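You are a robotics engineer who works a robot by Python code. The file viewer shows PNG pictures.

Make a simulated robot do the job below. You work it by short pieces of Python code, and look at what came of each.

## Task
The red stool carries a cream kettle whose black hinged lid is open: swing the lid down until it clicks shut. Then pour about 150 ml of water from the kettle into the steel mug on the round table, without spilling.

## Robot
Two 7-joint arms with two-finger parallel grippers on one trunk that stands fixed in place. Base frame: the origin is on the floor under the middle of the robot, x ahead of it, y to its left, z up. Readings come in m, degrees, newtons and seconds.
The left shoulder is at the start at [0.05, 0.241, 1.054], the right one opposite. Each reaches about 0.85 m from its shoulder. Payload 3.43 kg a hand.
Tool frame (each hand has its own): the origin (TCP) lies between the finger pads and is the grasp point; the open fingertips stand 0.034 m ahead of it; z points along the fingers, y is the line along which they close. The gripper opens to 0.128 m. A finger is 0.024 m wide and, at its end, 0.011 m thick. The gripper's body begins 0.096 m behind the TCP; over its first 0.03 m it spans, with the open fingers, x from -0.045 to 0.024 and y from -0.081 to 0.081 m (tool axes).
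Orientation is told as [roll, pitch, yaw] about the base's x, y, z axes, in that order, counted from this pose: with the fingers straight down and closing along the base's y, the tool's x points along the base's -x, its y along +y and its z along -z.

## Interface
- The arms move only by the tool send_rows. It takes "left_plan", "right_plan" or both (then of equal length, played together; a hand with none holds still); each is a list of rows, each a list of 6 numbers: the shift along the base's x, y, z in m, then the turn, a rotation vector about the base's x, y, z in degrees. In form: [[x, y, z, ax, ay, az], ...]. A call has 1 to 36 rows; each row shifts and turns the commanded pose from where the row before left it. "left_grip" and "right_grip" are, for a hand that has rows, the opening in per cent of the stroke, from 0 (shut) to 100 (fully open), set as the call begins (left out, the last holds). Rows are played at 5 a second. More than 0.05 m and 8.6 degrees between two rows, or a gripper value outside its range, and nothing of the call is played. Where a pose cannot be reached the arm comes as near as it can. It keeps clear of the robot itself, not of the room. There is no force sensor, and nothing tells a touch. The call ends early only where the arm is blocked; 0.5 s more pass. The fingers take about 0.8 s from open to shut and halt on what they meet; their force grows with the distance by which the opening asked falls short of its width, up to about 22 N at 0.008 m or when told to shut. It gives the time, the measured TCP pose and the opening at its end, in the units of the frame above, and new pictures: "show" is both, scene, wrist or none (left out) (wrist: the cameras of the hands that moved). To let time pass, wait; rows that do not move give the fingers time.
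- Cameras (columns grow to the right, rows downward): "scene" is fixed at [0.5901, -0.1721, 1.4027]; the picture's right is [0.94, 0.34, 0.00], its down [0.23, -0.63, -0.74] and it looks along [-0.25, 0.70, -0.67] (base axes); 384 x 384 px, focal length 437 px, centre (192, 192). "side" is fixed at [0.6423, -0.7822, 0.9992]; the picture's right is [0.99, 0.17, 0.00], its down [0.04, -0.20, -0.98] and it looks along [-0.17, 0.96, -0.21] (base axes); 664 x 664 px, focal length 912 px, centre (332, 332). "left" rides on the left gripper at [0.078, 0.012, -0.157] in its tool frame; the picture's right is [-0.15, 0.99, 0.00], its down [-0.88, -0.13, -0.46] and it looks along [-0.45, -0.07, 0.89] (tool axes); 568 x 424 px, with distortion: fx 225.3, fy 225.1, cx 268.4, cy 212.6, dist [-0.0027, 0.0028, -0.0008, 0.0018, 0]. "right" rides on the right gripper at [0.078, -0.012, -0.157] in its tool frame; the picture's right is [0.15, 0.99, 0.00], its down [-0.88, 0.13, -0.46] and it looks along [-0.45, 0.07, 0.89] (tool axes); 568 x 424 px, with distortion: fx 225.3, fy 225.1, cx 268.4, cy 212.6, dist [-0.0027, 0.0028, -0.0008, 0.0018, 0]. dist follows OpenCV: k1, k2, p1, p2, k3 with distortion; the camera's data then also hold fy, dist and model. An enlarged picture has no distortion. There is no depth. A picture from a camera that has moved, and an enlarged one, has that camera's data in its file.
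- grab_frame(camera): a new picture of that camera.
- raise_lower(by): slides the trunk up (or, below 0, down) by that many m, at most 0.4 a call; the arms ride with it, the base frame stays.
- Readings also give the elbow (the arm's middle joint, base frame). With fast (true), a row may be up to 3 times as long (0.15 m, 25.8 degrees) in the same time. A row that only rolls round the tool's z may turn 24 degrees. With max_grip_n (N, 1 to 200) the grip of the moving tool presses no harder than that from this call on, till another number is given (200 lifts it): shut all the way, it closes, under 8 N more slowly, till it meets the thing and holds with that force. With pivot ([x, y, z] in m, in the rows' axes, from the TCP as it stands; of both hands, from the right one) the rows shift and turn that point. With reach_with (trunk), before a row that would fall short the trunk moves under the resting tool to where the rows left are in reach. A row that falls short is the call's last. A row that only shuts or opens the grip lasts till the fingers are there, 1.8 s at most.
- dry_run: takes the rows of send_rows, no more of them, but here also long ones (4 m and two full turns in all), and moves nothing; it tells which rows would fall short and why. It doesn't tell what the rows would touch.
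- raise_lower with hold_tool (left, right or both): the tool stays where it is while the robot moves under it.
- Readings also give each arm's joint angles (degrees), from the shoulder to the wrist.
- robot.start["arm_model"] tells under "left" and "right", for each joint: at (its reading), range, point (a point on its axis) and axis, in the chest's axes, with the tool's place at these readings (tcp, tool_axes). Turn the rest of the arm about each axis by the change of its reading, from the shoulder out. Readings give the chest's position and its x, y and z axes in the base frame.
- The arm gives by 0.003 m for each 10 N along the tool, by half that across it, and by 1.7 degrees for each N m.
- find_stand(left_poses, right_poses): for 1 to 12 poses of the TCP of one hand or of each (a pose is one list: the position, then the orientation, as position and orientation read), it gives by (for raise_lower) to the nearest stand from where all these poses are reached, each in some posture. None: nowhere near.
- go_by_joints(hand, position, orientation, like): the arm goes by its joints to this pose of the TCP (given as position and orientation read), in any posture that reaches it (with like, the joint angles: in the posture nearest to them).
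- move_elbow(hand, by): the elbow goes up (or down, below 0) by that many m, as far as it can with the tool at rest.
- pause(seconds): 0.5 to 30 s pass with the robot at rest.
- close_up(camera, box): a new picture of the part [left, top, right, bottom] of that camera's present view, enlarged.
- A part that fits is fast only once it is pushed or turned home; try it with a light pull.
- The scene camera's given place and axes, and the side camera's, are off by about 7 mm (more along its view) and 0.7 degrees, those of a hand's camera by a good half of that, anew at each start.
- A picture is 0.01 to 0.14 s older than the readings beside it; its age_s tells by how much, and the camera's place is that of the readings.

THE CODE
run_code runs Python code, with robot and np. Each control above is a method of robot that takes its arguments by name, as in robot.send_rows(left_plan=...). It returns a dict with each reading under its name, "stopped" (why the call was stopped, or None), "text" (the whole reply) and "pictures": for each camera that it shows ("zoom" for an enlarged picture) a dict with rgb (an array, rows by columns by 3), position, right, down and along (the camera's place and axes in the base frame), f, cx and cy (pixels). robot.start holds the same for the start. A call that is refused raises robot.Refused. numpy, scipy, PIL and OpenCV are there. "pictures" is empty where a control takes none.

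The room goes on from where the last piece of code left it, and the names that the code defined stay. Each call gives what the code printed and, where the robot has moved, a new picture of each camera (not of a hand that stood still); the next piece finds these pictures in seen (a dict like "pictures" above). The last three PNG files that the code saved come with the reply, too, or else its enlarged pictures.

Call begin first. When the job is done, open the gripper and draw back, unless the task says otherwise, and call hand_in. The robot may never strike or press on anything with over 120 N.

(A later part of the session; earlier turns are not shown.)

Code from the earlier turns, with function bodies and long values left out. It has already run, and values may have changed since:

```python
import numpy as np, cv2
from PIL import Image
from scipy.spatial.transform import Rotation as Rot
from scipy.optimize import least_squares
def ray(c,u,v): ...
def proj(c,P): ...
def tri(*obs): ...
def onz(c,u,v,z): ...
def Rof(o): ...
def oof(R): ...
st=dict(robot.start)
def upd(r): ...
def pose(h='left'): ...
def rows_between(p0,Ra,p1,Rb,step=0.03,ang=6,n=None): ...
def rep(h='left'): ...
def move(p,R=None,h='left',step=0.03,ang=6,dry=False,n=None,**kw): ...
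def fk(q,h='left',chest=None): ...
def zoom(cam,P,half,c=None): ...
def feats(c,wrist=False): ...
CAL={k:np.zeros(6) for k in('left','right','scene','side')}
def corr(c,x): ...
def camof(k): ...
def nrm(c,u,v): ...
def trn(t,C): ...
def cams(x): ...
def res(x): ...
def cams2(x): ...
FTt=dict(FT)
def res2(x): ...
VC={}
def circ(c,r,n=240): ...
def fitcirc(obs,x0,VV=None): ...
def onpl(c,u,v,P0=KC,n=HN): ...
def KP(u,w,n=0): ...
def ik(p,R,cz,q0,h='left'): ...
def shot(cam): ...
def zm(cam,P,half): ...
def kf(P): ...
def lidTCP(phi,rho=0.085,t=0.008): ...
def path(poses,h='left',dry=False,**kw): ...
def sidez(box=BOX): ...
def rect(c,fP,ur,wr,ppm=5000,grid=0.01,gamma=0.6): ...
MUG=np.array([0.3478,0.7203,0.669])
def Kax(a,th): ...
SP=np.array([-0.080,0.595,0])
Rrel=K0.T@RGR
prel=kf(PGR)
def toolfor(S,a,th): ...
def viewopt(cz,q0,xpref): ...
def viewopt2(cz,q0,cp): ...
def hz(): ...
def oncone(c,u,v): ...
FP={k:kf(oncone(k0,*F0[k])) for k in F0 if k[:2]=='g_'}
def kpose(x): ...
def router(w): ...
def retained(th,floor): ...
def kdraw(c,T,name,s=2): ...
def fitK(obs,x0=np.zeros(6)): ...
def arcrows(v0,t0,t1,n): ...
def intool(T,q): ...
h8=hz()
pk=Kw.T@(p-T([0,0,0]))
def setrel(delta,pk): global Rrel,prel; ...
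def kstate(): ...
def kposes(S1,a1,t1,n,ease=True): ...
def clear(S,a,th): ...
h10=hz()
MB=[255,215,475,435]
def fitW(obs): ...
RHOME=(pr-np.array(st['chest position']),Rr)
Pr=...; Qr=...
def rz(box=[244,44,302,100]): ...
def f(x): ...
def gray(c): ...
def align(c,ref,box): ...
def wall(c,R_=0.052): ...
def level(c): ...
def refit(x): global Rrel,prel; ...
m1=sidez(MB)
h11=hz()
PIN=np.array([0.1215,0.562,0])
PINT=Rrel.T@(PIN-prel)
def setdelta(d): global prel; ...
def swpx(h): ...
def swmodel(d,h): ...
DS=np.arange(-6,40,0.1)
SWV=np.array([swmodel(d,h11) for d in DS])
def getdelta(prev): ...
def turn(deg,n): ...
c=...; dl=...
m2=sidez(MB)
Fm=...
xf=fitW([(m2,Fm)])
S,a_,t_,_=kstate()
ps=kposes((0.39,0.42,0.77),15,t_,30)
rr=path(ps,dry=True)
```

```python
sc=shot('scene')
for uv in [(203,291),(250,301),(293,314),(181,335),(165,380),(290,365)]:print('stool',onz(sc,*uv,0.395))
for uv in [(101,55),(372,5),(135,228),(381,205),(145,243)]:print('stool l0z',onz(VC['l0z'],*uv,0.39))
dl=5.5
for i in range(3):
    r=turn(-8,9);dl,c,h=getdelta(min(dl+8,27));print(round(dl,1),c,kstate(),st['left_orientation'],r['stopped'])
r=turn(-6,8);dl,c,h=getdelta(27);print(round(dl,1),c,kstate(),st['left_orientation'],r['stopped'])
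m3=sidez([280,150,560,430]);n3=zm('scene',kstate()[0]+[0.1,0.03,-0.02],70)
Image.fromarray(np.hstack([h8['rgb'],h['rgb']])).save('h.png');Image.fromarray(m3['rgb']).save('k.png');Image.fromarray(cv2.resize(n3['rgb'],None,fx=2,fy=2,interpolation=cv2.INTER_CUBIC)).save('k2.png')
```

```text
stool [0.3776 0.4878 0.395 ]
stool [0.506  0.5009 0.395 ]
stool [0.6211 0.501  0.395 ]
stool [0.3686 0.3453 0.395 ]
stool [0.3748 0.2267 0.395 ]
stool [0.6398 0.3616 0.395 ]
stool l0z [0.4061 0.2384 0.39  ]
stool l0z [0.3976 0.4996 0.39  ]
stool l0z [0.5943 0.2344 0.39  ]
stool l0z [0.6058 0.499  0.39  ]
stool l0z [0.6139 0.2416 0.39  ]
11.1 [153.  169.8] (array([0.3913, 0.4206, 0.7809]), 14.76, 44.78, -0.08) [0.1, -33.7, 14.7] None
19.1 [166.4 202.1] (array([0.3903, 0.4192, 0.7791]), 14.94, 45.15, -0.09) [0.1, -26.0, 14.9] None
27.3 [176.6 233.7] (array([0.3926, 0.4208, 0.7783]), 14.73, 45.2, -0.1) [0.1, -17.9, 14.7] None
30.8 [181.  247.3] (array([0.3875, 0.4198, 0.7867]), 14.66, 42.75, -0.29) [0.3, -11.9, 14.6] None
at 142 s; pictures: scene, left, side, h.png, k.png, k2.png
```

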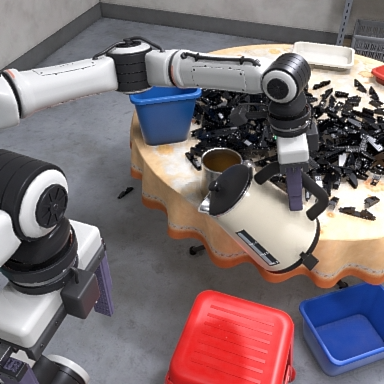

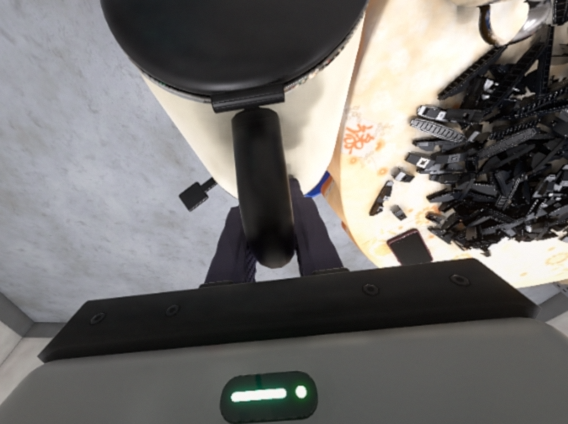

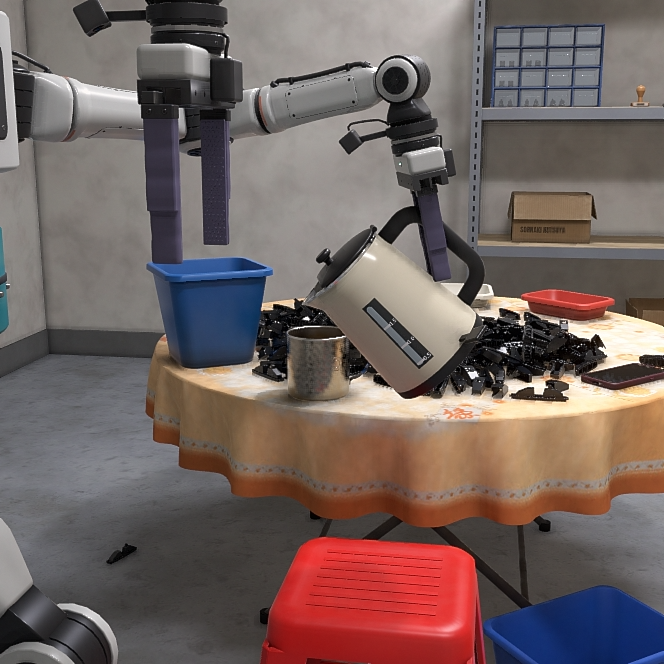

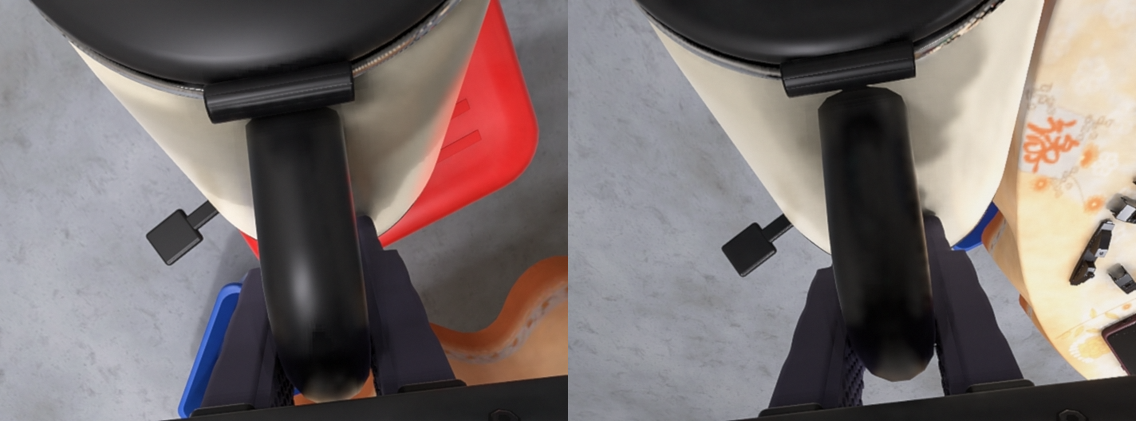

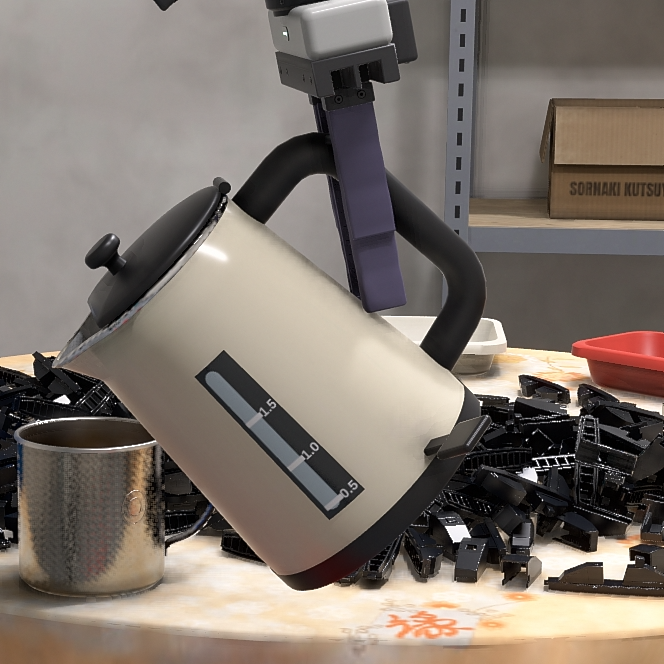

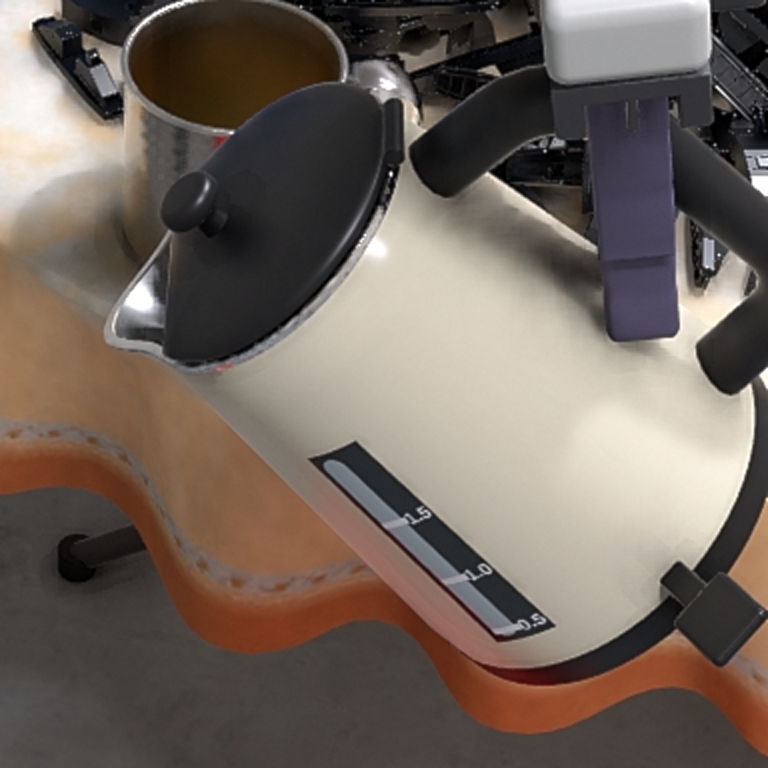

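```python
Fm={'spout':(55,363),'g_tl':(194,378),'g_tr':(224,350),'g_bl':(330,520),'g_br':(365,489),'knob':(98,248),'sw':(466,434)}
Gm={'spout':(53,170),'g_tl':(154.5,229),'g_tr':(178,220.5),'g_bl':(249.5,321.5),'g_br':(278,313),'knob':(93,100),'sw':(361,308)}
xf=fitW([(m3,Fm),(n3,Gm)])
refit(xf*np.array([1,1,1,0,1,0]));print('prel',prel.round(4),'delta',np.degrees(np.arctan2(-Rrel[0,2],-Rrel[1,2])))
def relB(d,w=0.505,l=0.022):
    d=np.radians(d);z=np.array([0,-np.cos(d),np.sin(d)]);x=np.array([0,np.sin(d),np.cos(d)]);Rb=np.c_[x,np.cross(z,x),z]
    return np.array([0.128-(w-0.48)*0.064,w,0])-(0.034-l)*z,Rb
def relA(d=45,w=0.485,l=0.065):
    d=np.radians(d);z=np.array([-np.sin(d),-np.cos(d),0]);y=np.array([0,0,-1.]);Ra=np.c_[np.cross(y,z),y,z]
    return np.array([0.1277,w,0])+(l-0.034)*z,Ra
def tf(rel,S,a,th):
    K=Kax(a,th);return np.array(S)+K@(rel[0]-SP),K@rel[1]
def onstool(c,a,th):
    K0_=Kax(a,0);Ee=np.array([c[0],c[1],0.403])-0.076*K0_[:,0];return Ee+Kax(a,th)@(SP-np.array([-0.076,0.403,0]))
def trial(rel,a0,af,q0,c=(0.515,0.355),zs=0.715):
    U=Kax(af,0)[:,0];Sm=MUG*[1,1,0]+0.015*U
    seq=[(onstool(c,a0,0),a0,0,0.88),(onstool(c,a0,22),a0,22,0.88),(onstool(c,a0,45),a0,45,0.88),(onstool(c,a0,45)+[0,0,0.25],a0,45,0.98),((0.38,0.45,0.81),(a0+af)/2,47,1.0),(Sm+[0,0,0.79],af,50,1.02),(Sm+[0,0,zs],af,62,1.02),(Sm+[0,0,zs-0.015],af,73,1.02)]
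    q=np.array(q0,float)
    for S,a,th,cz in seq:
        q,e_=ik(*tf(rel,S,a,th),cz,q);pts=fk(q,chest=[0,0,cz])[2];print('  ',a,th,q,e_,'elb',pts[3].round(2),'wr',pts[5].round(2))
for af in (75,100):
    print('B',af);trial(relB(40),92,af,[60,70,-65,80,70,-50,-150])
print('B other turn');trial(relB(40),92,85,[60,70,-65,80,70,-50,170])
print('A');trial(relA(),150,-15,[40,60,-60,100,70,-50,150],c=(0.515,0.37),zs=0.70)
```

```text
dS [-0.0031 -0.0014 -0.0125] dyaw,dtilt,droll [1.02 1.82 0.15] rms 2.26 S [0.3844 0.4184 0.7742] tilt 44.57
refit (array([0.3844, 0.4184, 0.7742]), 14.66, 44.57, 0.0)
prel [ 1.000e-01  5.123e-01 -3.000e-04] delta 32.66608665361381
B 75
   92 0 [  43.   82.  -73.  100.   47.  -28. -135.] 0.0 elb [0.1  0.55 0.84] wr [0.35 0.47 0.69]
   92 22 [  50.   75.  -71.  118.   26.  -66. -128.] 0.0 elb [0.13 0.54 0.82] wr [0.35 0.35 0.75]
   92 45 [  59.   53.  -79.  121.   11. -104. -134.] 0.0 elb [0.23 0.48 0.78] wr [0.36 0.21 0.76]
   92 45 [  78.   54.  -72.  126.   31. -115. -144.] 0.0 elb [0.24 0.48 0.95] wr [0.36 0.21 1.  ]
   83.5 47 [  55.  121.  -65.  119.   49.  -37. -172.] 0.0 elb [-0.06  0.52  1.09] wr [0.23 0.53 1.02]
   75 50 [  94.   80. -109.   11.  -24.   48. -125.] 0.0 elb [0.12 0.54 1.02] wr [0.21 0.83 1.01]
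   75 62 [ 100.   99. -115.   51.  -21.   19. -137.] 0.0 elb [0.02 0.55 1.01] wr [0.2  0.78 0.94]
   75 73 [ 110.  109. -118.   68.  -26.    6. -146.] 0.0 elb [-0.03  0.54  0.98] wr [0.19 0.74 0.93]
B 100
   92 0 [  43.   82.  -73.  100.   47.  -28. -135.] 0.0 elb [0.1  0.55 0.84] wr [0.35 0.47 0.69]
   92 22 [  50.   75.  -71.  118.   26.  -66. -128.] 0.0 elb [0.13 0.54 0.82] wr [0.35 0.35 0.75]
   92 45 [  59.   53.  -79.  121.   11. -104. -134.] 0.0 elb [0.23 0.48 0.78] wr [0.36 0.21 0.76]
   92 45 [  78.   54.  -72.  126.   31. -115. -144.] 0.0 elb [0.24 0.48 0.95] wr [0.36 0.21 1.  ]
   96.0 47 [ -66.   62.   77.  129.   32.  -75. -172.] 20.8 elb [-0.07  0.52  0.94] wr [0.22 0.48 1.01]
   100 50 [ -66.   69.   65.   74.   18.  -26. -172.] 50.8 elb [-0.03  0.54  0.97] wr [0.2  0.72 0.95]
   100 62 [ -66.   66.   61.   79.    9.  -26. -172.] 19.0 elb [-0.05  0.53  0.97] wr [0.19 0.71 0.92]
   100 73 [ -66.   62.   61.   88.   -2.  -33. -172.] 6.3 elb [-0.06  0.52  0.96] wr [0.19 0.67 0.91]
B other turn
   92 0 [ 106.   78. -147.   91.  110.   -7.  172.] 30.8 elb [0.13 0.54 0.88] wr [0.35 0.52 0.69]
   92 22 [  5.  22.   9. 118.   5. -84. 172.] 0.0 elb [0.09 0.36 0.6 ] wr [0.35 0.35 0.75]
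   92 45 [ 12.  16. -16. 121. -29. -95. 172.] 0.0 elb [0.13 0.32 0.59] wr [0.36 0.21 0.75]
   92 45 [  34.    9.  -12.  126.  -31. -115.  150.] 0.0 elb [0.24 0.29 0.74] wr [0.36 0.21 1.  ]
   88.5 47 [  25.   27.   54.  122.   13. -101.  109.] 0.0 elb [0.17 0.4  0.76] wr [0.22 0.52 1.03]
   85 50 [ 40.  62.  59.  43.  28. -65.  74.] 0.0 elb [0.14 0.52 0.93] wr [0.19 0.81 1.02]
   85 62 [ 27.  46.  71.  63.  31. -60.  65.] 0.0 elb [0.15 0.48 0.84] wr [0.19 0.76 0.94]
   85 73 [ 23.  37.  73.  77.  34. -55.  59.] 0.0 elb [0.15 0.44 0.8 ] wr [0.19 0.72 0.93]
A
   150 0 [-27.  59.   7.  98.  91. -35. 133.] 0.0 elb [-0.    0.51  0.73] wr [0.28 0.51 0.63]
   150 22 [  5.  64.  -9. 103.  69. -70. 165.] 0.0 elb [0.08 0.52 0.74] wr [0.38 0.45 0.75]
   150 45 [  45.   44.  -31.   84.   55. -108.  168.] 0.0 elb [0.22 0.45 0.73] wr [0.51 0.37 0.81]
   150 45 [  74.   51.  -50.   82.   76. -115.  172.] 7.9 elb [0.25 0.47 0.94] wr [0.51 0.38 1.06]
   67.5 47 [  89.   62.  -60.   40.   66. -106.   41.] 0.0 elb [0.21 0.51 1.01] wr [0.46 0.65 1.09]
   -15 50 [ 94.  43. -52.   8.  54. -87. -52.] 30.1 elb [0.29 0.44 1.05] wr [0.52 0.63 1.08]
   -15 62 [ 87.  47. -37.   8.  54. -82. -58.] 7.7 elb [0.27 0.46 1.02] wr [0.49 0.67 1.03]
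   -15 73 [ 91.  51. -54.   2.  78. -83. -66.] 9.6 elb [0.26 0.47 1.04] wr [0.44 0.71 1.03]
at 142 s; pictures: none, as the robot has not moved
```

```python
def trial(rel,a0,af,q0,c=(0.515,0.36),zs=0.715,rock=25):
    U=Kax(af,0)[:,0];Sm=MUG*[1,1,0]+0.015*U
    seq=[(onstool(c,a0,0),a0,0,0.88),(onstool(c,a0,rock),a0,rock,0.88),(onstool(c,a0,rock)+[0,0.02,0.12],a0,35,0.92),((0.38,0.33,0.78),a0,42,0.98),((0.36,0.5,0.80),(a0+af)/2,47,1.0),(Sm+[0,0,0.775],af,52,1.02),(Sm+[0,0,zs],af,62,1.02),(Sm+[0,0,zs-0.015],af,73,1.02)]
    q=np.array(q0,float)
    for S,a,th,cz in seq:
        q,e_=ik(*tf(rel,S,a,th),cz,q);pts=fk(q,chest=[0,0,cz])[2];print('  ',a,th,q,e_,'elb',pts[3].round(2),'wr',pts[5].round(2))
rb=relB(34,0.508,0.022)
for a0 in (45,60):
    for q0 in ([10,40,0,90,30,-50,130],[60,70,-65,80,70,-50,150]):
        print('B',a0,q0,oof(tf(rb,onstool((0.515,0.36),a0,0),a0,0)[1]).round(0));trial(rb,a0,75,q0)
```

```text
B 45 [10, 40, 0, 90, 30, -50, 130] [  0.  34. 135.]
   45 0 [ 42.  34.   3.  48.  54. -83. 110.] 0.0 elb [0.24 0.42 0.7 ] wr [0.51 0.54 0.71]
   45 25 [ 15.  31.  13. 101.  42. -82. 124.] 0.0 elb [0.14 0.4  0.63] wr [0.4  0.44 0.77]
   45 35 [ 22.  37.  15. 111.  43. -90. 127.] 0.0 elb [0.16 0.43 0.7 ] wr [0.37 0.44 0.91]
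   45 42 [ 20.  42.  25. 113.  48. -91. 120.] 0.0 elb [0.14 0.45 0.78] wr [0.33 0.48 1.01]
   60.0 47 [ 14.  48.  47.  97.  46. -86. 105.] 0.0 elb [0.11 0.48 0.81] wr [0.27 0.62 1.03]
   75 52 [ 32.  67.  41.  39.  49. -58.  76.] 0.0 elb [0.12 0.53 0.94] wr [0.23 0.8  1.01]
   75 62 [ 16.  53.  58.  59.  45. -53.  72.] 0.0 elb [0.11 0.5  0.86] wr [0.22 0.76 0.95]
   75 73 [ 10.  43.  63.  74.  45. -49.  68.] 0.0 elb [0.1  0.47 0.81] wr [0.21 0.72 0.93]
B 45 [60, 70, -65, 80, 70, -50, 150] [  0.  34. 135.]
   45 0 [ 53.  52. -52.  48. 100. -64. 115.] 0.0 elb [0.22 0.48 0.77] wr [0.51 0.54 0.71]
   45 25 [ 39.  75. -51. 101.  67. -42. 155.] 0.0 elb [0.12 0.54 0.81] wr [0.4  0.44 0.77]
   45 35 [ 46.  83. -45. 111.  66. -50. 157.] 0.0 elb [0.1  0.55 0.89] wr [0.38 0.43 0.91]
   45 42 [ 48.  97. -46. 113.  74. -41. 149.] 0.0 elb [0.04 0.55 1.01] wr [0.33 0.48 1.01]
   60.0 47 [ 54. 111. -62.  97.  91. -28. 130.] 0.0 elb [-0.02  0.54  1.06] wr [0.27 0.62 1.03]
   75 52 [ 58.  92. -64.  39. 125. -33.  78.] 0.0 elb [0.06 0.55 1.02] wr [0.23 0.8  1.01]
   75 62 [ 71. 100. -92.  59. 141.  -9.  68.] 0.0 elb [0.02 0.55 1.03] wr [0.22 0.76 0.95]
   75 73 [ 73. 106. -97.  74. 137.   9.  66.] 0.0 elb [-0.01  0.54  1.04] wr [0.21 0.72 0.93]
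B 60 [10, 40, 0, 90, 30, -50, 130] [  0.  34. 150.]
   60 0 [ 27.  38.   6.  67.  56. -78. 131.] 0.0 elb [0.18 0.43 0.67] wr [0.46 0.54 0.71]
   60 25 [ 10.  35.   8. 109.  33. -79. 147.] 0.0 elb [0.11 0.42 0.63] wr [0.38 0.41 0.77]
   60 35 [ 20.  42.   8. 117.  33. -90. 148.] 0.0 elb [0.15 0.45 0.71] wr [0.37 0.4  0.91]
   60 42 [ 10.  45.  30. 122.  41. -92. 135.] 0.0 elb [0.1  0.47 0.77] wr [0.3  0.46 1.  ]
   67.5 47 [  6.  49.  50. 102.  44. -85. 114.] 0.0 elb [0.08 0.49 0.81] wr [0.25 0.6  1.03]
   75 52 [ 30.  68.  39.  39.  51. -57.  77.] 0.0 elb [0.12 0.53 0.94] wr [0.23 0.8  1.01]
   75 62 [ 14.  54.  57.  59.  47. -52.  74.] 0.0 elb [0.1  0.5  0.86] wr [0.22 0.76 0.96]
   75 73 [  7.  44.  62.  74.  46. -47.  70.] 0.0 elb [0.08 0.47 0.81] wr [0.2  0.72 0.93]
B 60 [60, 70, -65, 80, 70, -50, 150] [  0.  34. 150.]
   60 0 [ 47.  64. -57.  67.  99. -49. 138.] 0.0 elb [0.17 0.51 0.79] wr [0.46 0.54 0.71]
   60 25 [ 15.  64. -19. 109.  45. -59. 172.] 0.0 elb [0.1  0.52 0.75] wr [0.38 0.4  0.77]
   60 35 [ 23.  71. -15. 117.  47. -70. 172.] 0.0 elb [0.11 0.53 0.83] wr [0.37 0.4  0.91]
   60 42 [ -2.  59.  31. 122.  49. -81. 146.] 0.0 elb [0.06 0.51 0.83] wr [0.3  0.46 1.01]
   67.5 47 [ -7.  56.  52. 102.  51. -77. 121.] 0.0 elb [0.04 0.51 0.84] wr [0.25 0.6  1.03]
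   75 52 [ 24.  71.  35.  39.  61. -54.  79.] 0.0 elb [0.1  0.54 0.94] wr [0.23 0.8  1.01]
   75 62 [  7.  57.  54.  59.  53. -48.  78.] 0.0 elb [0.08 0.51 0.87] wr [0.22 0.76 0.96]
   75 73 [  1.  47.  60.  74.  49. -43.  76.] 0.0 elb [0.06 0.48 0.82] wr [0.2  0.72 0.93]
at 142 s; pictures: none, as the robot has not moved
```

```python
C1=(0.50,0.36);A1=47
S1=onstool(C1,A1,28);print(S1)
ps=kposes(S1+[0,0,0.19],A1,30,28);rr=path(ps,dry=True)
if 'every row' in rr['text']:
    path(ps);print(kstate())
    r=upd(robot.raise_lower(by=-0.10,hold_tool='left'));rep()
    path(kposes(S1+[0,0,0.09],A1,28,16));print(kstate())
    r=upd(robot.raise_lower(by=-0.085,hold_tool='left'));rep()
    path(kposes(S1+[0,0,0.025],A1,28,14));print(kstate())
KB2=[270,360,540,630]
m4=sidez(KB2);n4=zm('scene',[0.48,0.34,0.52],70);h=hz()
Image.fromarray(h['rgb']).save('h.png');Image.fromarray(m4['rgb']).save('k.png');Image.fromarray(cv2.resize(n4['rgb'],None,fx=2,fy=2,interpolation=cv2.INTER_CUBIC)).save('k2.png')
```

```text
[0.38428511 0.23591098 0.57064805]
every row is in reach
t 148.3 left [0.5187 0.3802 0.7779] [0.3, 2.6, 47.0] gap 0.0238 q [72.8, 53.9, -68.4, 78.4, 80.9, -96.5, 69.3] elb [0.2419, 0.4844, 0.9883] chest [0.0011, 0.0007, 1.0417] stopped None
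(array([0.3845, 0.2357, 0.7593]), 47.06, 30.07, -0.02)
t 150.8 left [0.5186 0.38   0.7804] [0.2, 2.8, 47.0] gap 0.0238 q [80.0, 54.2, -69.8, 78.5, 84.2, -101.7, 69.9] elb [0.2454, 0.4827, 0.9641] chest [0.0003, 0.0002, 0.9924] stopped None
t 154.3 left [0.519  0.3828 0.6722] [0.2, 4.3, 47.0] gap 0.0238 q [68.5, 52.5, -71.1, 73.9, 81.1, -89.7, 66.4] elb [0.2397, 0.4746, 0.9222] chest [0.0002, 0.0002, 0.9917] stopped None
(array([0.3846, 0.2379, 0.6595]), 47.07, 28.37, 0.08)
t 156.3 left [0.5189 0.3824 0.6718] [0.3, 4.3, 47.0] gap 0.0238 q [78.1, 53.9, -70.8, 76.4, 84.8, -99.2, 68.3] elb [0.2445, 0.4787, 0.8715] chest [0.0009, 0.0001, 0.9066] stopped None
t 159.5 left [0.5187 0.3803 0.6065] [0.4, 4.6, 47.0] gap 0.0238 q [71.1, 52.8, -71.7, 74.6, 82.4, -92.0, 67.0] elb [0.2432, 0.4781, 0.8479] chest [0.0008, 0.0001, 0.907] stopped None
(array([0.3841, 0.2354, 0.5948]), 47.05, 28.07, -0.12)
at 159 s; pictures: scene, right, left, side, h.png, k.png, k2.png
```

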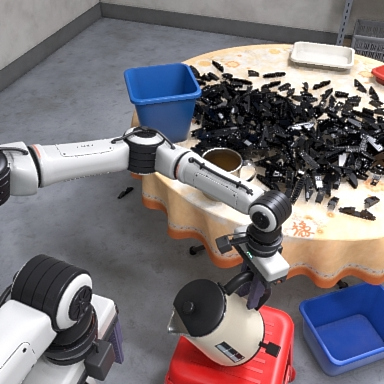

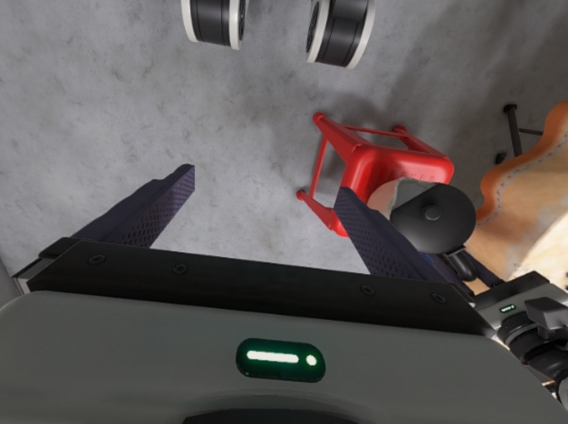

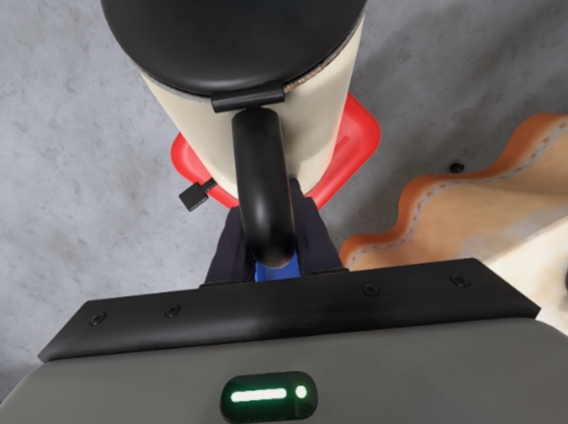

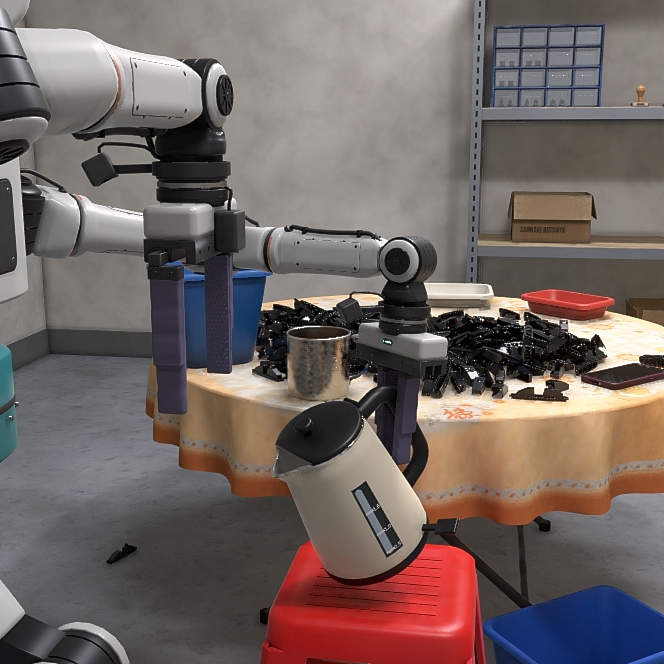

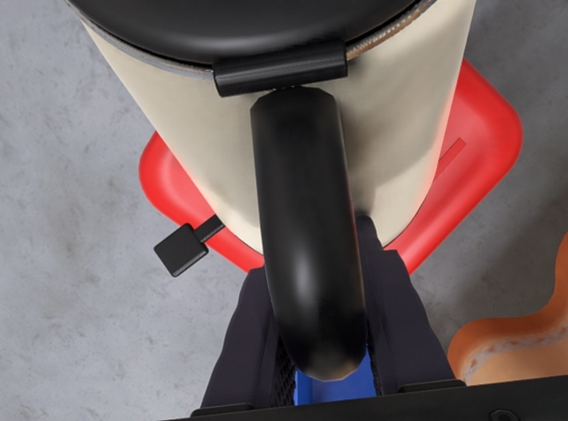

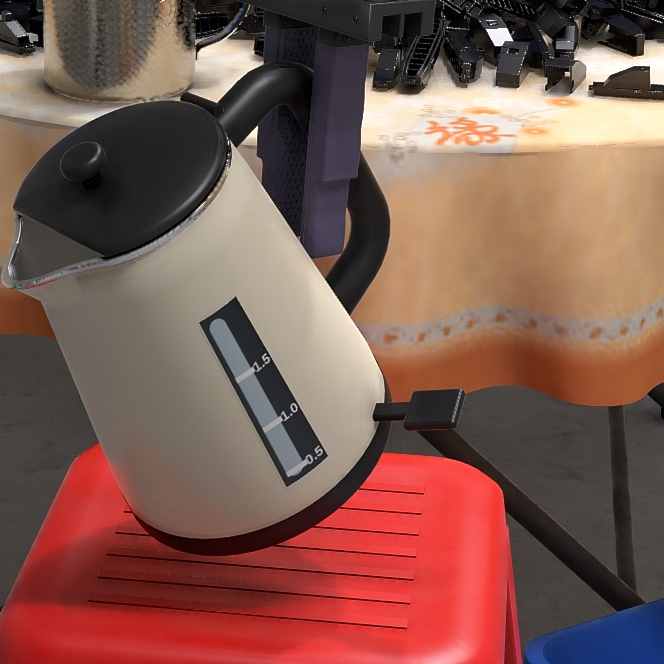

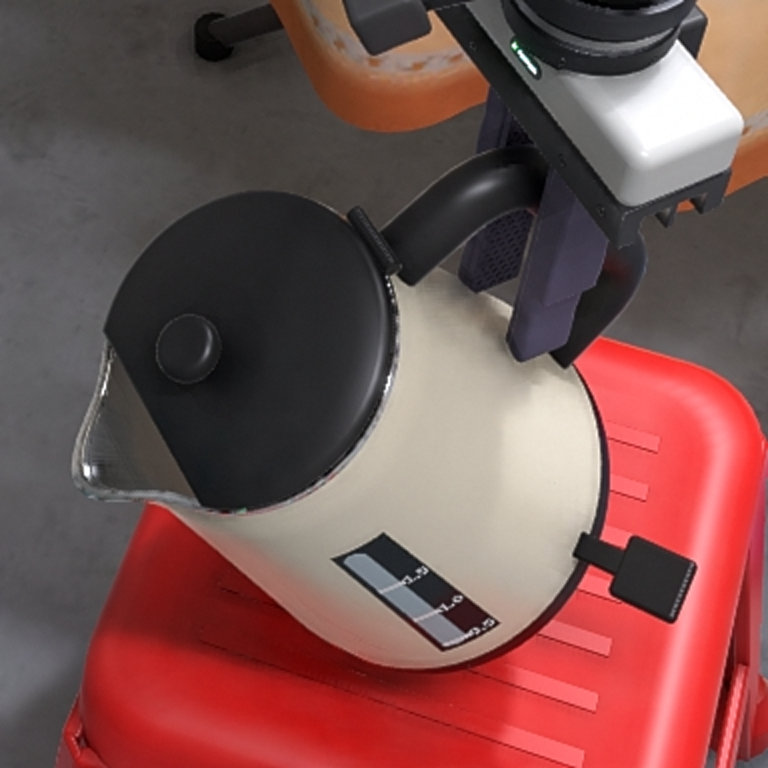

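```python
Fm={'spout':(8,285),'g_tl':(200,323),'g_tr':(235,297),'g_bl':(286,487),'g_br':(327,457),'knob':(80,158),'sw':(438,407)}
Gm={'spout':(40,245),'g_tl':(166,280),'g_tr':(191.5,266),'g_bl':(221,326),'g_br':(250,312.5),'knob':(93,174),'sw':(326,288)}
xf=fitW([(m4,Fm),(n4,Gm)])
refit(xf*np.array([1,1,1,0,1,0]));print('prel',prel.round(4),'delta',np.degrees(np.arctan2(-Rrel[0,2],-Rrel[1,2])))
S,a_,t_,_=kstate();K=Kax(a_,t_);Ed=S+K@(np.array([-0.076,0.403,0])-SP);print('edge',Ed)
dz=Ed[2]-0.4022
r=upd(robot.raise_lower(by=-0.045,hold_tool='left'));rep()
S,a_,t_,_=kstate();K=Kax(a_,t_);Ed=S+K@(np.array([-0.076,0.403,0])-SP);dz=Ed[2]-0.4022;print(dz)
path(kposes(S-[0,0,dz],a_,t_,12))
PINK=np.array([0.1215,0.558,0]);PINT=Rrel.T@(PINK-prel);print(PINT)
S,a_,t_,_=kstate();K=Kax(a_,t_);Ed=S+K@(np.array([-0.076,0.403,0])-SP);Ed[2]=0.4025
p,R=pose();N=Kax(a_,0)[:,2];ps=[]
for s_ in np.linspace(0,1,29)[1:]:
    s2=0.5-0.5*np.cos(np.pi*s_);th=t_*(1-s2)
    Pp=Ed+Kax(a_,th)@(PINK-np.array([-0.076,0.403,0]));Q=Rot.from_rotvec(np.radians(4.5*s2)*N).as_matrix()@R
    ps.append((Pp-Q@PINT,Q))
rr=path(ps,dry=True)
if 'every row' in rr['text']: path(ps)
m5=sidez(KB2);h=hz()
```

```text
dS [ 0.001   0.0028 -0.0012] dyaw,dtilt,droll [0.25 0.44 0.7 ] rms 1.58 S [0.3851 0.2382 0.5936] tilt 28.51
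refit (array([0.3851, 0.2382, 0.5936]), 47.05, 28.51, -0.0)
prel [0.0975 0.5132 0.001 ] delta 33.10918939611447
edge [0.44993743 0.3078514  0.42679236]
t 161.0 left [0.5192 0.3792 0.6072] [0.3, 4.7, 47.0] gap 0.0238 q [76.0, 53.5, -71.4, 75.8, 84.3, -96.9, 67.9] elb [0.2453, 0.4775, 0.8214] chest [0.0014, 0.0011, 0.8625] stopped None
0.025526525819989487
t 163.8 left [0.5192 0.3801 0.5806] [0.3, 4.7, 47.0] gap 0.0238 q [73.3, 53.1, -71.8, 75.2, 83.3, -94.0, 67.5] elb [0.2443, 0.4775, 0.8128] chest [0.0014, 0.0011, 0.8624] stopped None
[ 0.00434713  0.00133825 -0.05058892]
every row is in reach
t 169.8 left [0.586  0.4547 0.5084] [0.2, 1.2, 46.8] gap 0.0238 q [72.2, 37.9, -72.4, 35.1, 77.4, -83.2, 42.7] elb [0.2938, 0.4117, 0.7902] chest [0.0009, 0.0009, 0.8625] stopped None
at 170 s; pictures: scene, right, left, side, 236_zoom.png, 237_zoom.png
```

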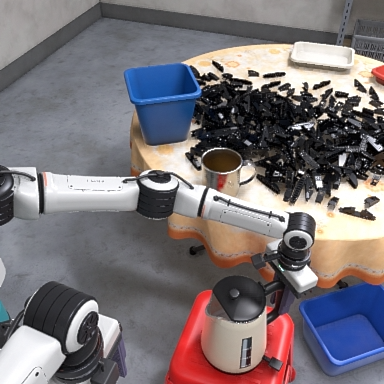

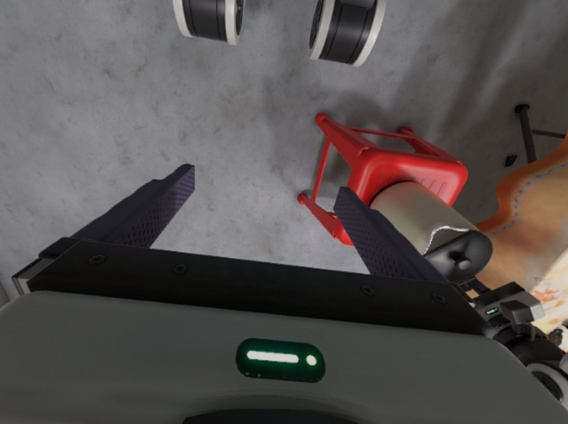

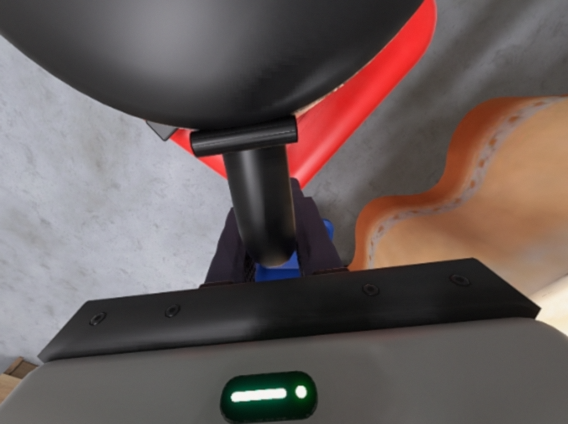

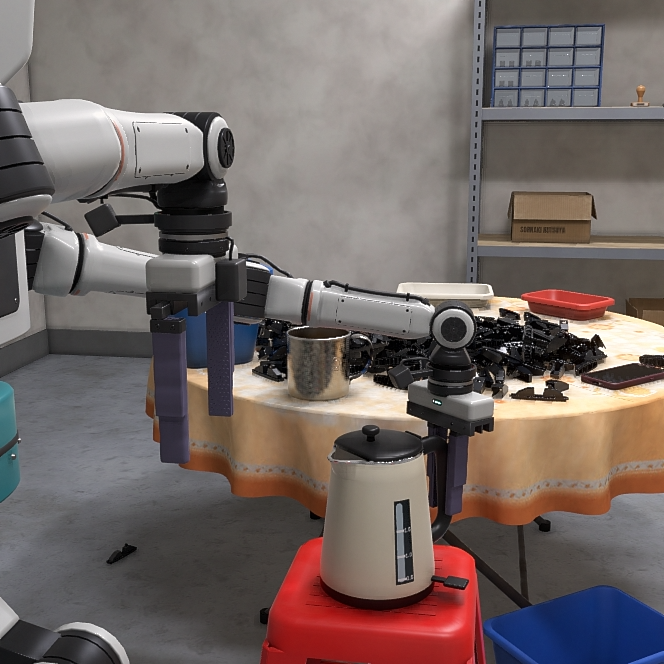

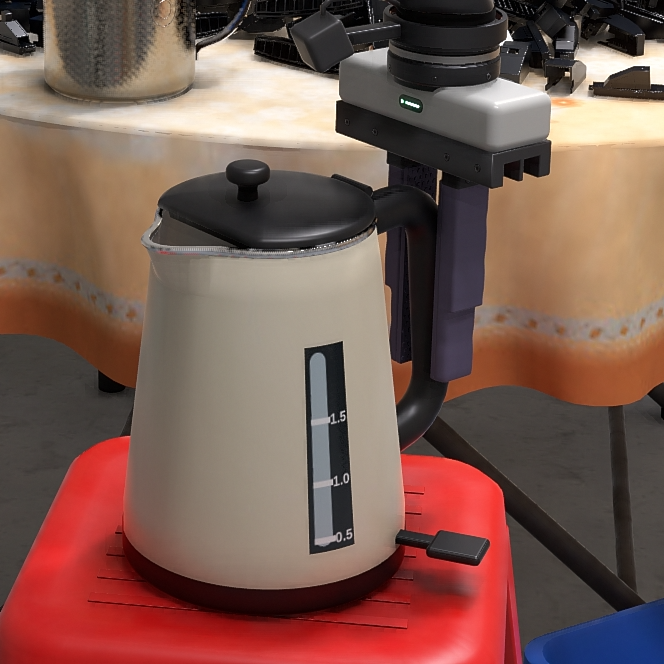

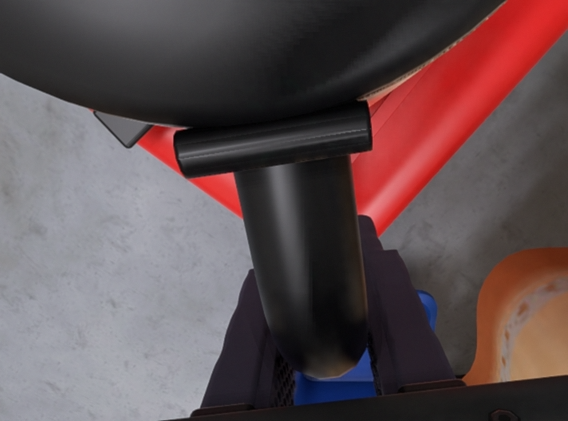

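```python
r=upd(robot.send_rows(left_plan=[[0]*6]*3,left_grip=24))
r=upd(robot.send_rows(left_plan=[[0]*6]*3,left_grip=40));rep()
p,R=pose()
r=move(p+[-0.003,-0.003,0.08],R,step=0.012)
r=move(p+[-0.01,-0.01,0.18],R,step=0.02)
kk1=zm('left',[0.55,0.41,0.58],85)
m6=sidez(KB2);n6=zm('scene',[0.51,0.37,0.52],65)
r=upd(robot.raise_lower(by=0.12));rep()
pv=[]
for P_,o in [((0.44,0.66,0.80),[20,0,0]),((0.30,0.74,0.86),[20,-10,0])]:
    rr=move(P_,Rof(o),dry=True)
    if 'every row' in rr['text']:
        move(P_,Rof(o),step=0.025,left_grip=100);pv.append((shot('left'),zm('left',[0.39,0.87,0.60],95)))
Image.fromarray(np.hstack([x[1]['rgb'] for x in pv])).save('p.png');Image.fromarray(m6['rgb']).save('k.png');Image.fromarray(cv2.resize(n6['rgb'],None,fx=2,fy=2,interpolation=cv2.INTER_CUBIC)).save('k2.png')
```

```text
t 173.1 left [0.5874 0.4542 0.508 ] [0.2, 0.1, 46.6] gap 0.0507 q [71.8, 38.7, -72.6, 37.2, 76.8, -82.5, 44.0] elb [0.2916, 0.4222, 0.7904] chest [-0.0006, 0.0006, 0.8633] stopped None
t 174.9 left [0.5856 0.4519 0.5885] [0.2, 0.1, 46.6] gap 0.0507 q [77.9, 43.1, -70.4, 46.2, 75.8, -92.1, 48.0] elb [0.2856, 0.4391, 0.8203] chest [-0.0006, 0.0006, 0.8633] stopped None
t 176.6 left [0.5773 0.4438 0.6881] [0.2, 0.1, 46.6] gap 0.0507 q [88.1, 44.7, -70.7, 50.6, 77.3, -103.1, 51.0] elb [0.2831, 0.4444, 0.8624] chest [0.0003, -0.0006, 0.8624] stopped None
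t 178.7 left [0.5762 0.4445 0.8083] [0.2, 0.2, 46.6] gap 0.0507 q [89.0, 45.0, -72.7, 50.7, 78.7, -102.6, 51.2] elb [0.2817, 0.4463, 0.9794] chest [-0.0011, -0.0005, 0.9809] stopped None
every row is in reach
t 181.3 left [0.4392 0.6599 0.798 ] [20.4, -0.1, -0.1] gap 0.1277 q [85.7, 76.2, -77.7, 72.7, 66.3, -95.5, -6.2] elb [0.1441, 0.5396, 0.9814] chest [-0.0002, -0.0001, 0.986] stopped None
every row is in reach
t 183.3 left [0.3003 0.7395 0.8626] [19.5, -9.7, 0.2] gap 0.1277 q [88.0, 102.6, -69.2, 83.7, 72.8, -93.1, -20.2] elb [-0.0005, 0.5466, 0.9852] chest [-0.0002, -0.0007, 0.9758] stopped None
at 183 s; pictures: scene, right, left, side, p.png, k.png, k2.png
```

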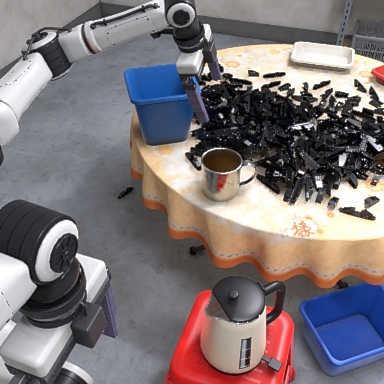

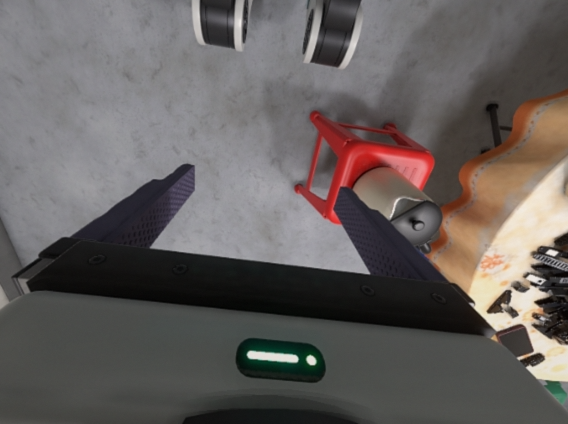

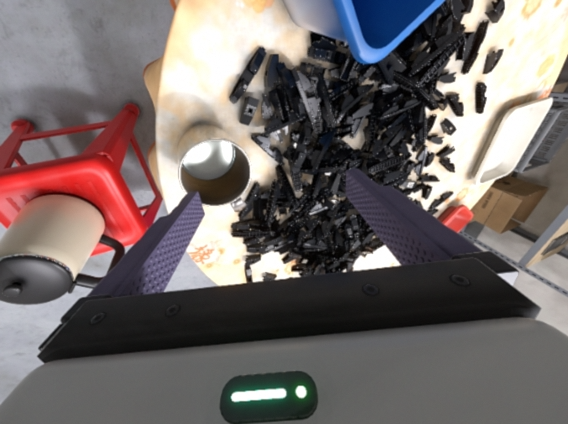

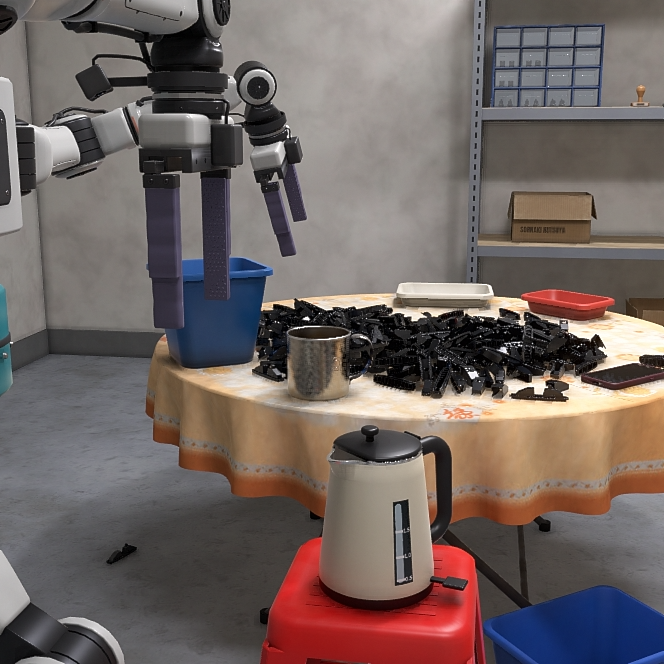

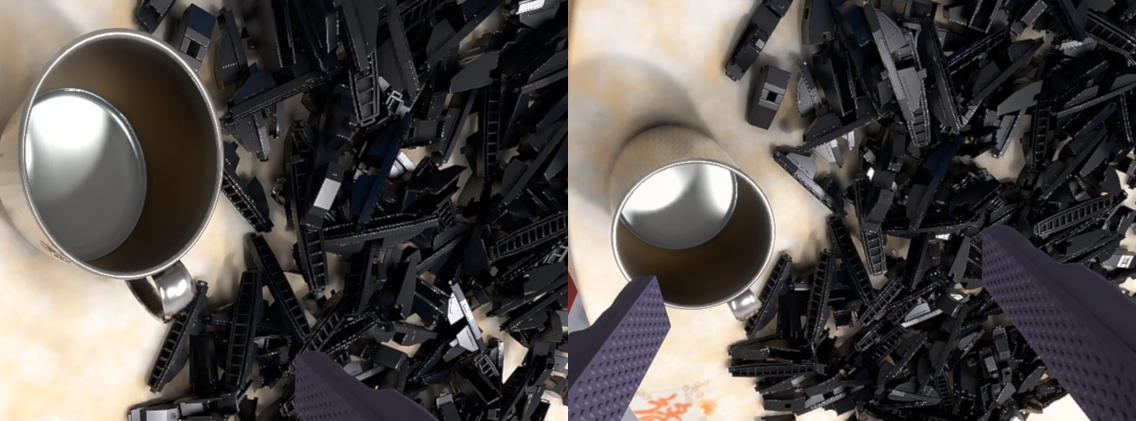

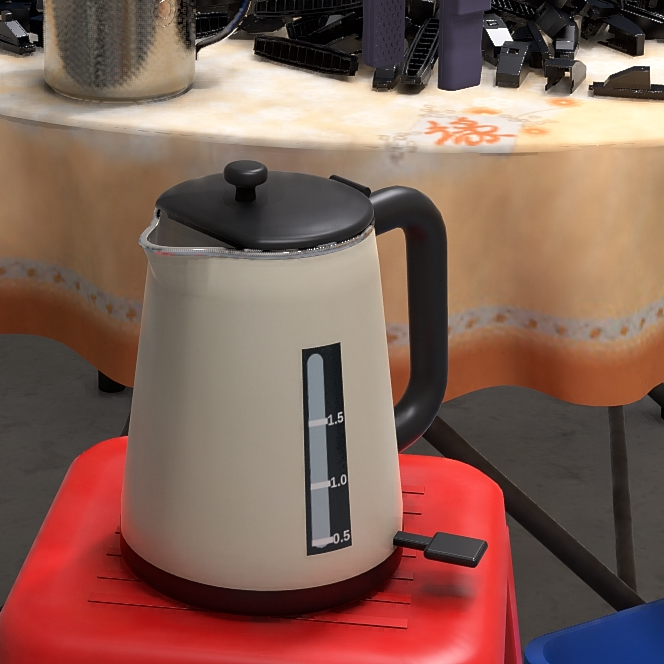

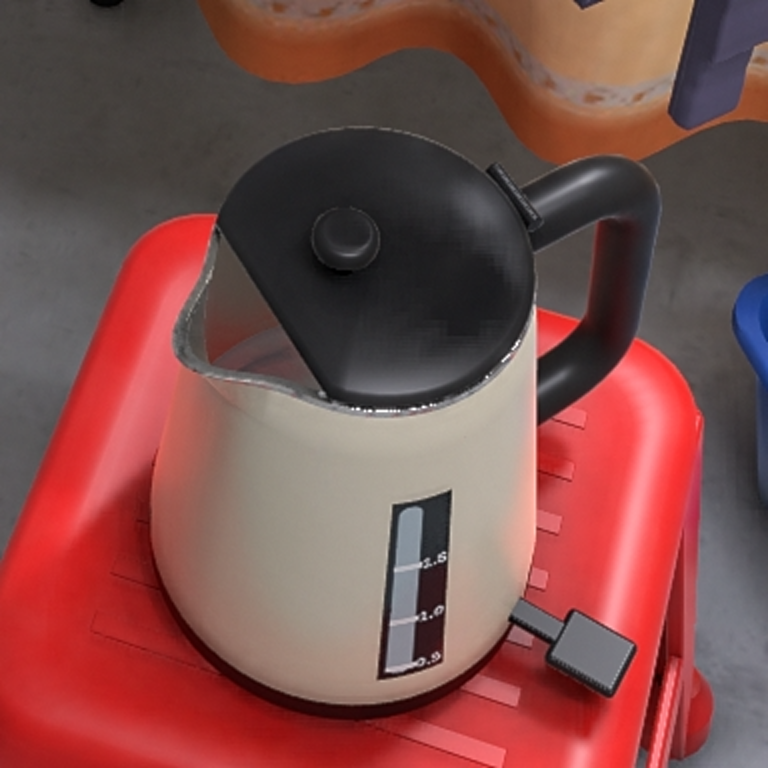

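```python
move((0.35,0.725,0.86),Rof([20,-10,0]),step=0.02);pv.append((shot('left'),zm('left',[0.39,0.87,0.60],95)))
def gg(c): return np.sqrt(gray(c)+3)
xs=np.arange(0.22,0.60,0.001);ys=np.arange(0.76,1.02,0.001);X,Y=np.meshgrid(xs,ys)
def samp(c,z):
    uv=(proj(c,np.c_[X.ravel(),Y.ravel(),np.full(X.size,z)])-0.5).astype(np.float32).reshape(*X.shape,2)
    return cv2.remap(cv2.GaussianBlur(gg(c),(0,0),0.7),uv[...,0],uv[...,1],cv2.INTER_LINEAR)
def ncc(a,b,s=6):
    G=lambda x:cv2.GaussianBlur(x,(0,0),s);ma,mb=G(a),G(b)
    return (G(a*b)-ma*mb)/np.sqrt(np.maximum(G(a*a)-ma*ma,0.02)*np.maximum(G(b*b)-mb*mb,0.02))
zs=np.arange(0.555,0.68,0.002);sc_=[]
for z in zs:
    A_=[samp(x[1],z) for x in pv];sc_.append((ncc(A_[0],A_[2])+2*ncc(A_[1],A_[2])+ncc(A_[0],A_[1]))/4)
sc_=np.array(sc_);Hh=zs[sc_.argmax(0)];Q_=sc_.max(0)
print('      '+' '.join(f'{x:5.2f}' for x in xs[10::20]))
for j in range(0,260,20):
    row=[]
    for i in range(0,380,20):
        m=Q_[j:j+20,i:i+20]>0.55;row.append(f'{np.percentile(Hh[j:j+20,i:i+20][m],90):5.3f}' if m.sum()>30 else '  -  ')
    print(f'{ys[j+10]:.2f} ',' '.join(row))
print('bin corner',tri((pv[1][0],364,62),(VC['sc'],200,93),(VC['sd'],271,268)))
F6={'spout':(140,243),'g_tl':(302,349),'g_tr':(341,343),'g_bl':(307,556),'g_br':(351,547),'knob':(245,166),'sw':(456,544)}
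G6={'spout':(88.5,178),'g_tl':(196.5,252),'g_tr':(226,245),'g_bl':(189,340),'g_br':(222,334.5),'knob':(173,118),'sw':(296,325)}
def fitflat(obs,x0):
    def f(x):
        K=Kax(x[2],0);return np.concatenate([(proj(c,np.array([x[0],x[1],0])+K@FP[k])[0]-F[k])/c['f']*1200 for c,F in obs for k in F])
    s=least_squares(f,x0,x_scale=[0.01,0.01,1]);print(s.x.round(4),s.fun.std().round(2));return s.x
x1=fitflat([(m6,F6),(n6,G6)],[0.5,0.36,47])
Image.fromarray(kk1['rgb']).save('k.png')
```

```text
t 184.4 left [0.3492 0.7249 0.8589] [19.8, -10.2, 0.1] gap 0.1277 q [85.7, 95.5, -68.5, 80.9, 71.0, -92.2, -15.7] elb [0.042, 0.553, 0.9893] chest [-0.0001, 0.0001, 0.9812] stopped None
       0.23  0.25  0.27  0.29  0.31  0.33  0.35  0.37  0.39  0.41  0.43  0.45  0.47  0.49  0.51  0.53  0.55  0.57  0.59
0.77    -   0.585 0.581 0.621 0.669 0.671 0.669 0.665 0.645 0.645 0.631 0.605 0.589 0.595 0.579 0.575 0.578   -     -  
0.79    -   0.589 0.583 0.593 0.573 0.587 0.651 0.635 0.625 0.597 0.601 0.581 0.581 0.587 0.583 0.571 0.571   -     -  
0.81    -     -   0.583 0.581 0.593 0.583 0.679 0.679 0.635 0.613 0.575 0.577 0.599 0.619 0.607 0.609   -     -     -  
0.83    -     -   0.581 0.587 0.591 0.587   -   0.655 0.589 0.579 0.571 0.569 0.599 0.607 0.601 0.607 0.601   -     -  
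0.85    -     -   0.601 0.603 0.605 0.649 0.627 0.573 0.571 0.565 0.563 0.585 0.591 0.591 0.597 0.587 0.589 0.581 0.563
0.87    -     -   0.615 0.601 0.601 0.609 0.607 0.625 0.621 0.585 0.585 0.597 0.607 0.613 0.605 0.601 0.583 0.589 0.579
0.89    -     -   0.617 0.623 0.623 0.583 0.621 0.617 0.625 0.615 0.615 0.591 0.601 0.609 0.607   -   0.589 0.581 0.579
0.91    -     -   0.617 0.621 0.621 0.603 0.603 0.605 0.629 0.613 0.615 0.643 0.629 0.605 0.627 0.625   -   0.607 0.591
0.93    -     -   0.615 0.615 0.611 0.611 0.609 0.621 0.627 0.623 0.621 0.623 0.617 0.601 0.599 0.609 0.621 0.641 0.607
0.95    -     -     -   0.615 0.621 0.607 0.605   -   0.627 0.635 0.619 0.629 0.581 0.597 0.597 0.593 0.615 0.633 0.623
0.97    -     -   0.597 0.615 0.623 0.623 0.599 0.595 0.639 0.637 0.623 0.623 0.621 0.615 0.635 0.597 0.583 0.581 0.591
0.99    -     -   0.593 0.607 0.607 0.605 0.597 0.596 0.633 0.631 0.615 0.609 0.607 0.609 0.601 0.597 0.605 0.633 0.627
1.01    -     -     -   0.599 0.601 0.589 0.633 0.619 0.623   -   0.599 0.597 0.599 0.599 0.603 0.575 0.585 0.631 0.625
bin corner (array([0.2215, 0.8956, 0.7533]), [0.0011, 0.0013, 0.0012])
[ 0.4969  0.3603 45.98  ] 1.21
at 184 s; pictures: scene, left, side, k.png
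```

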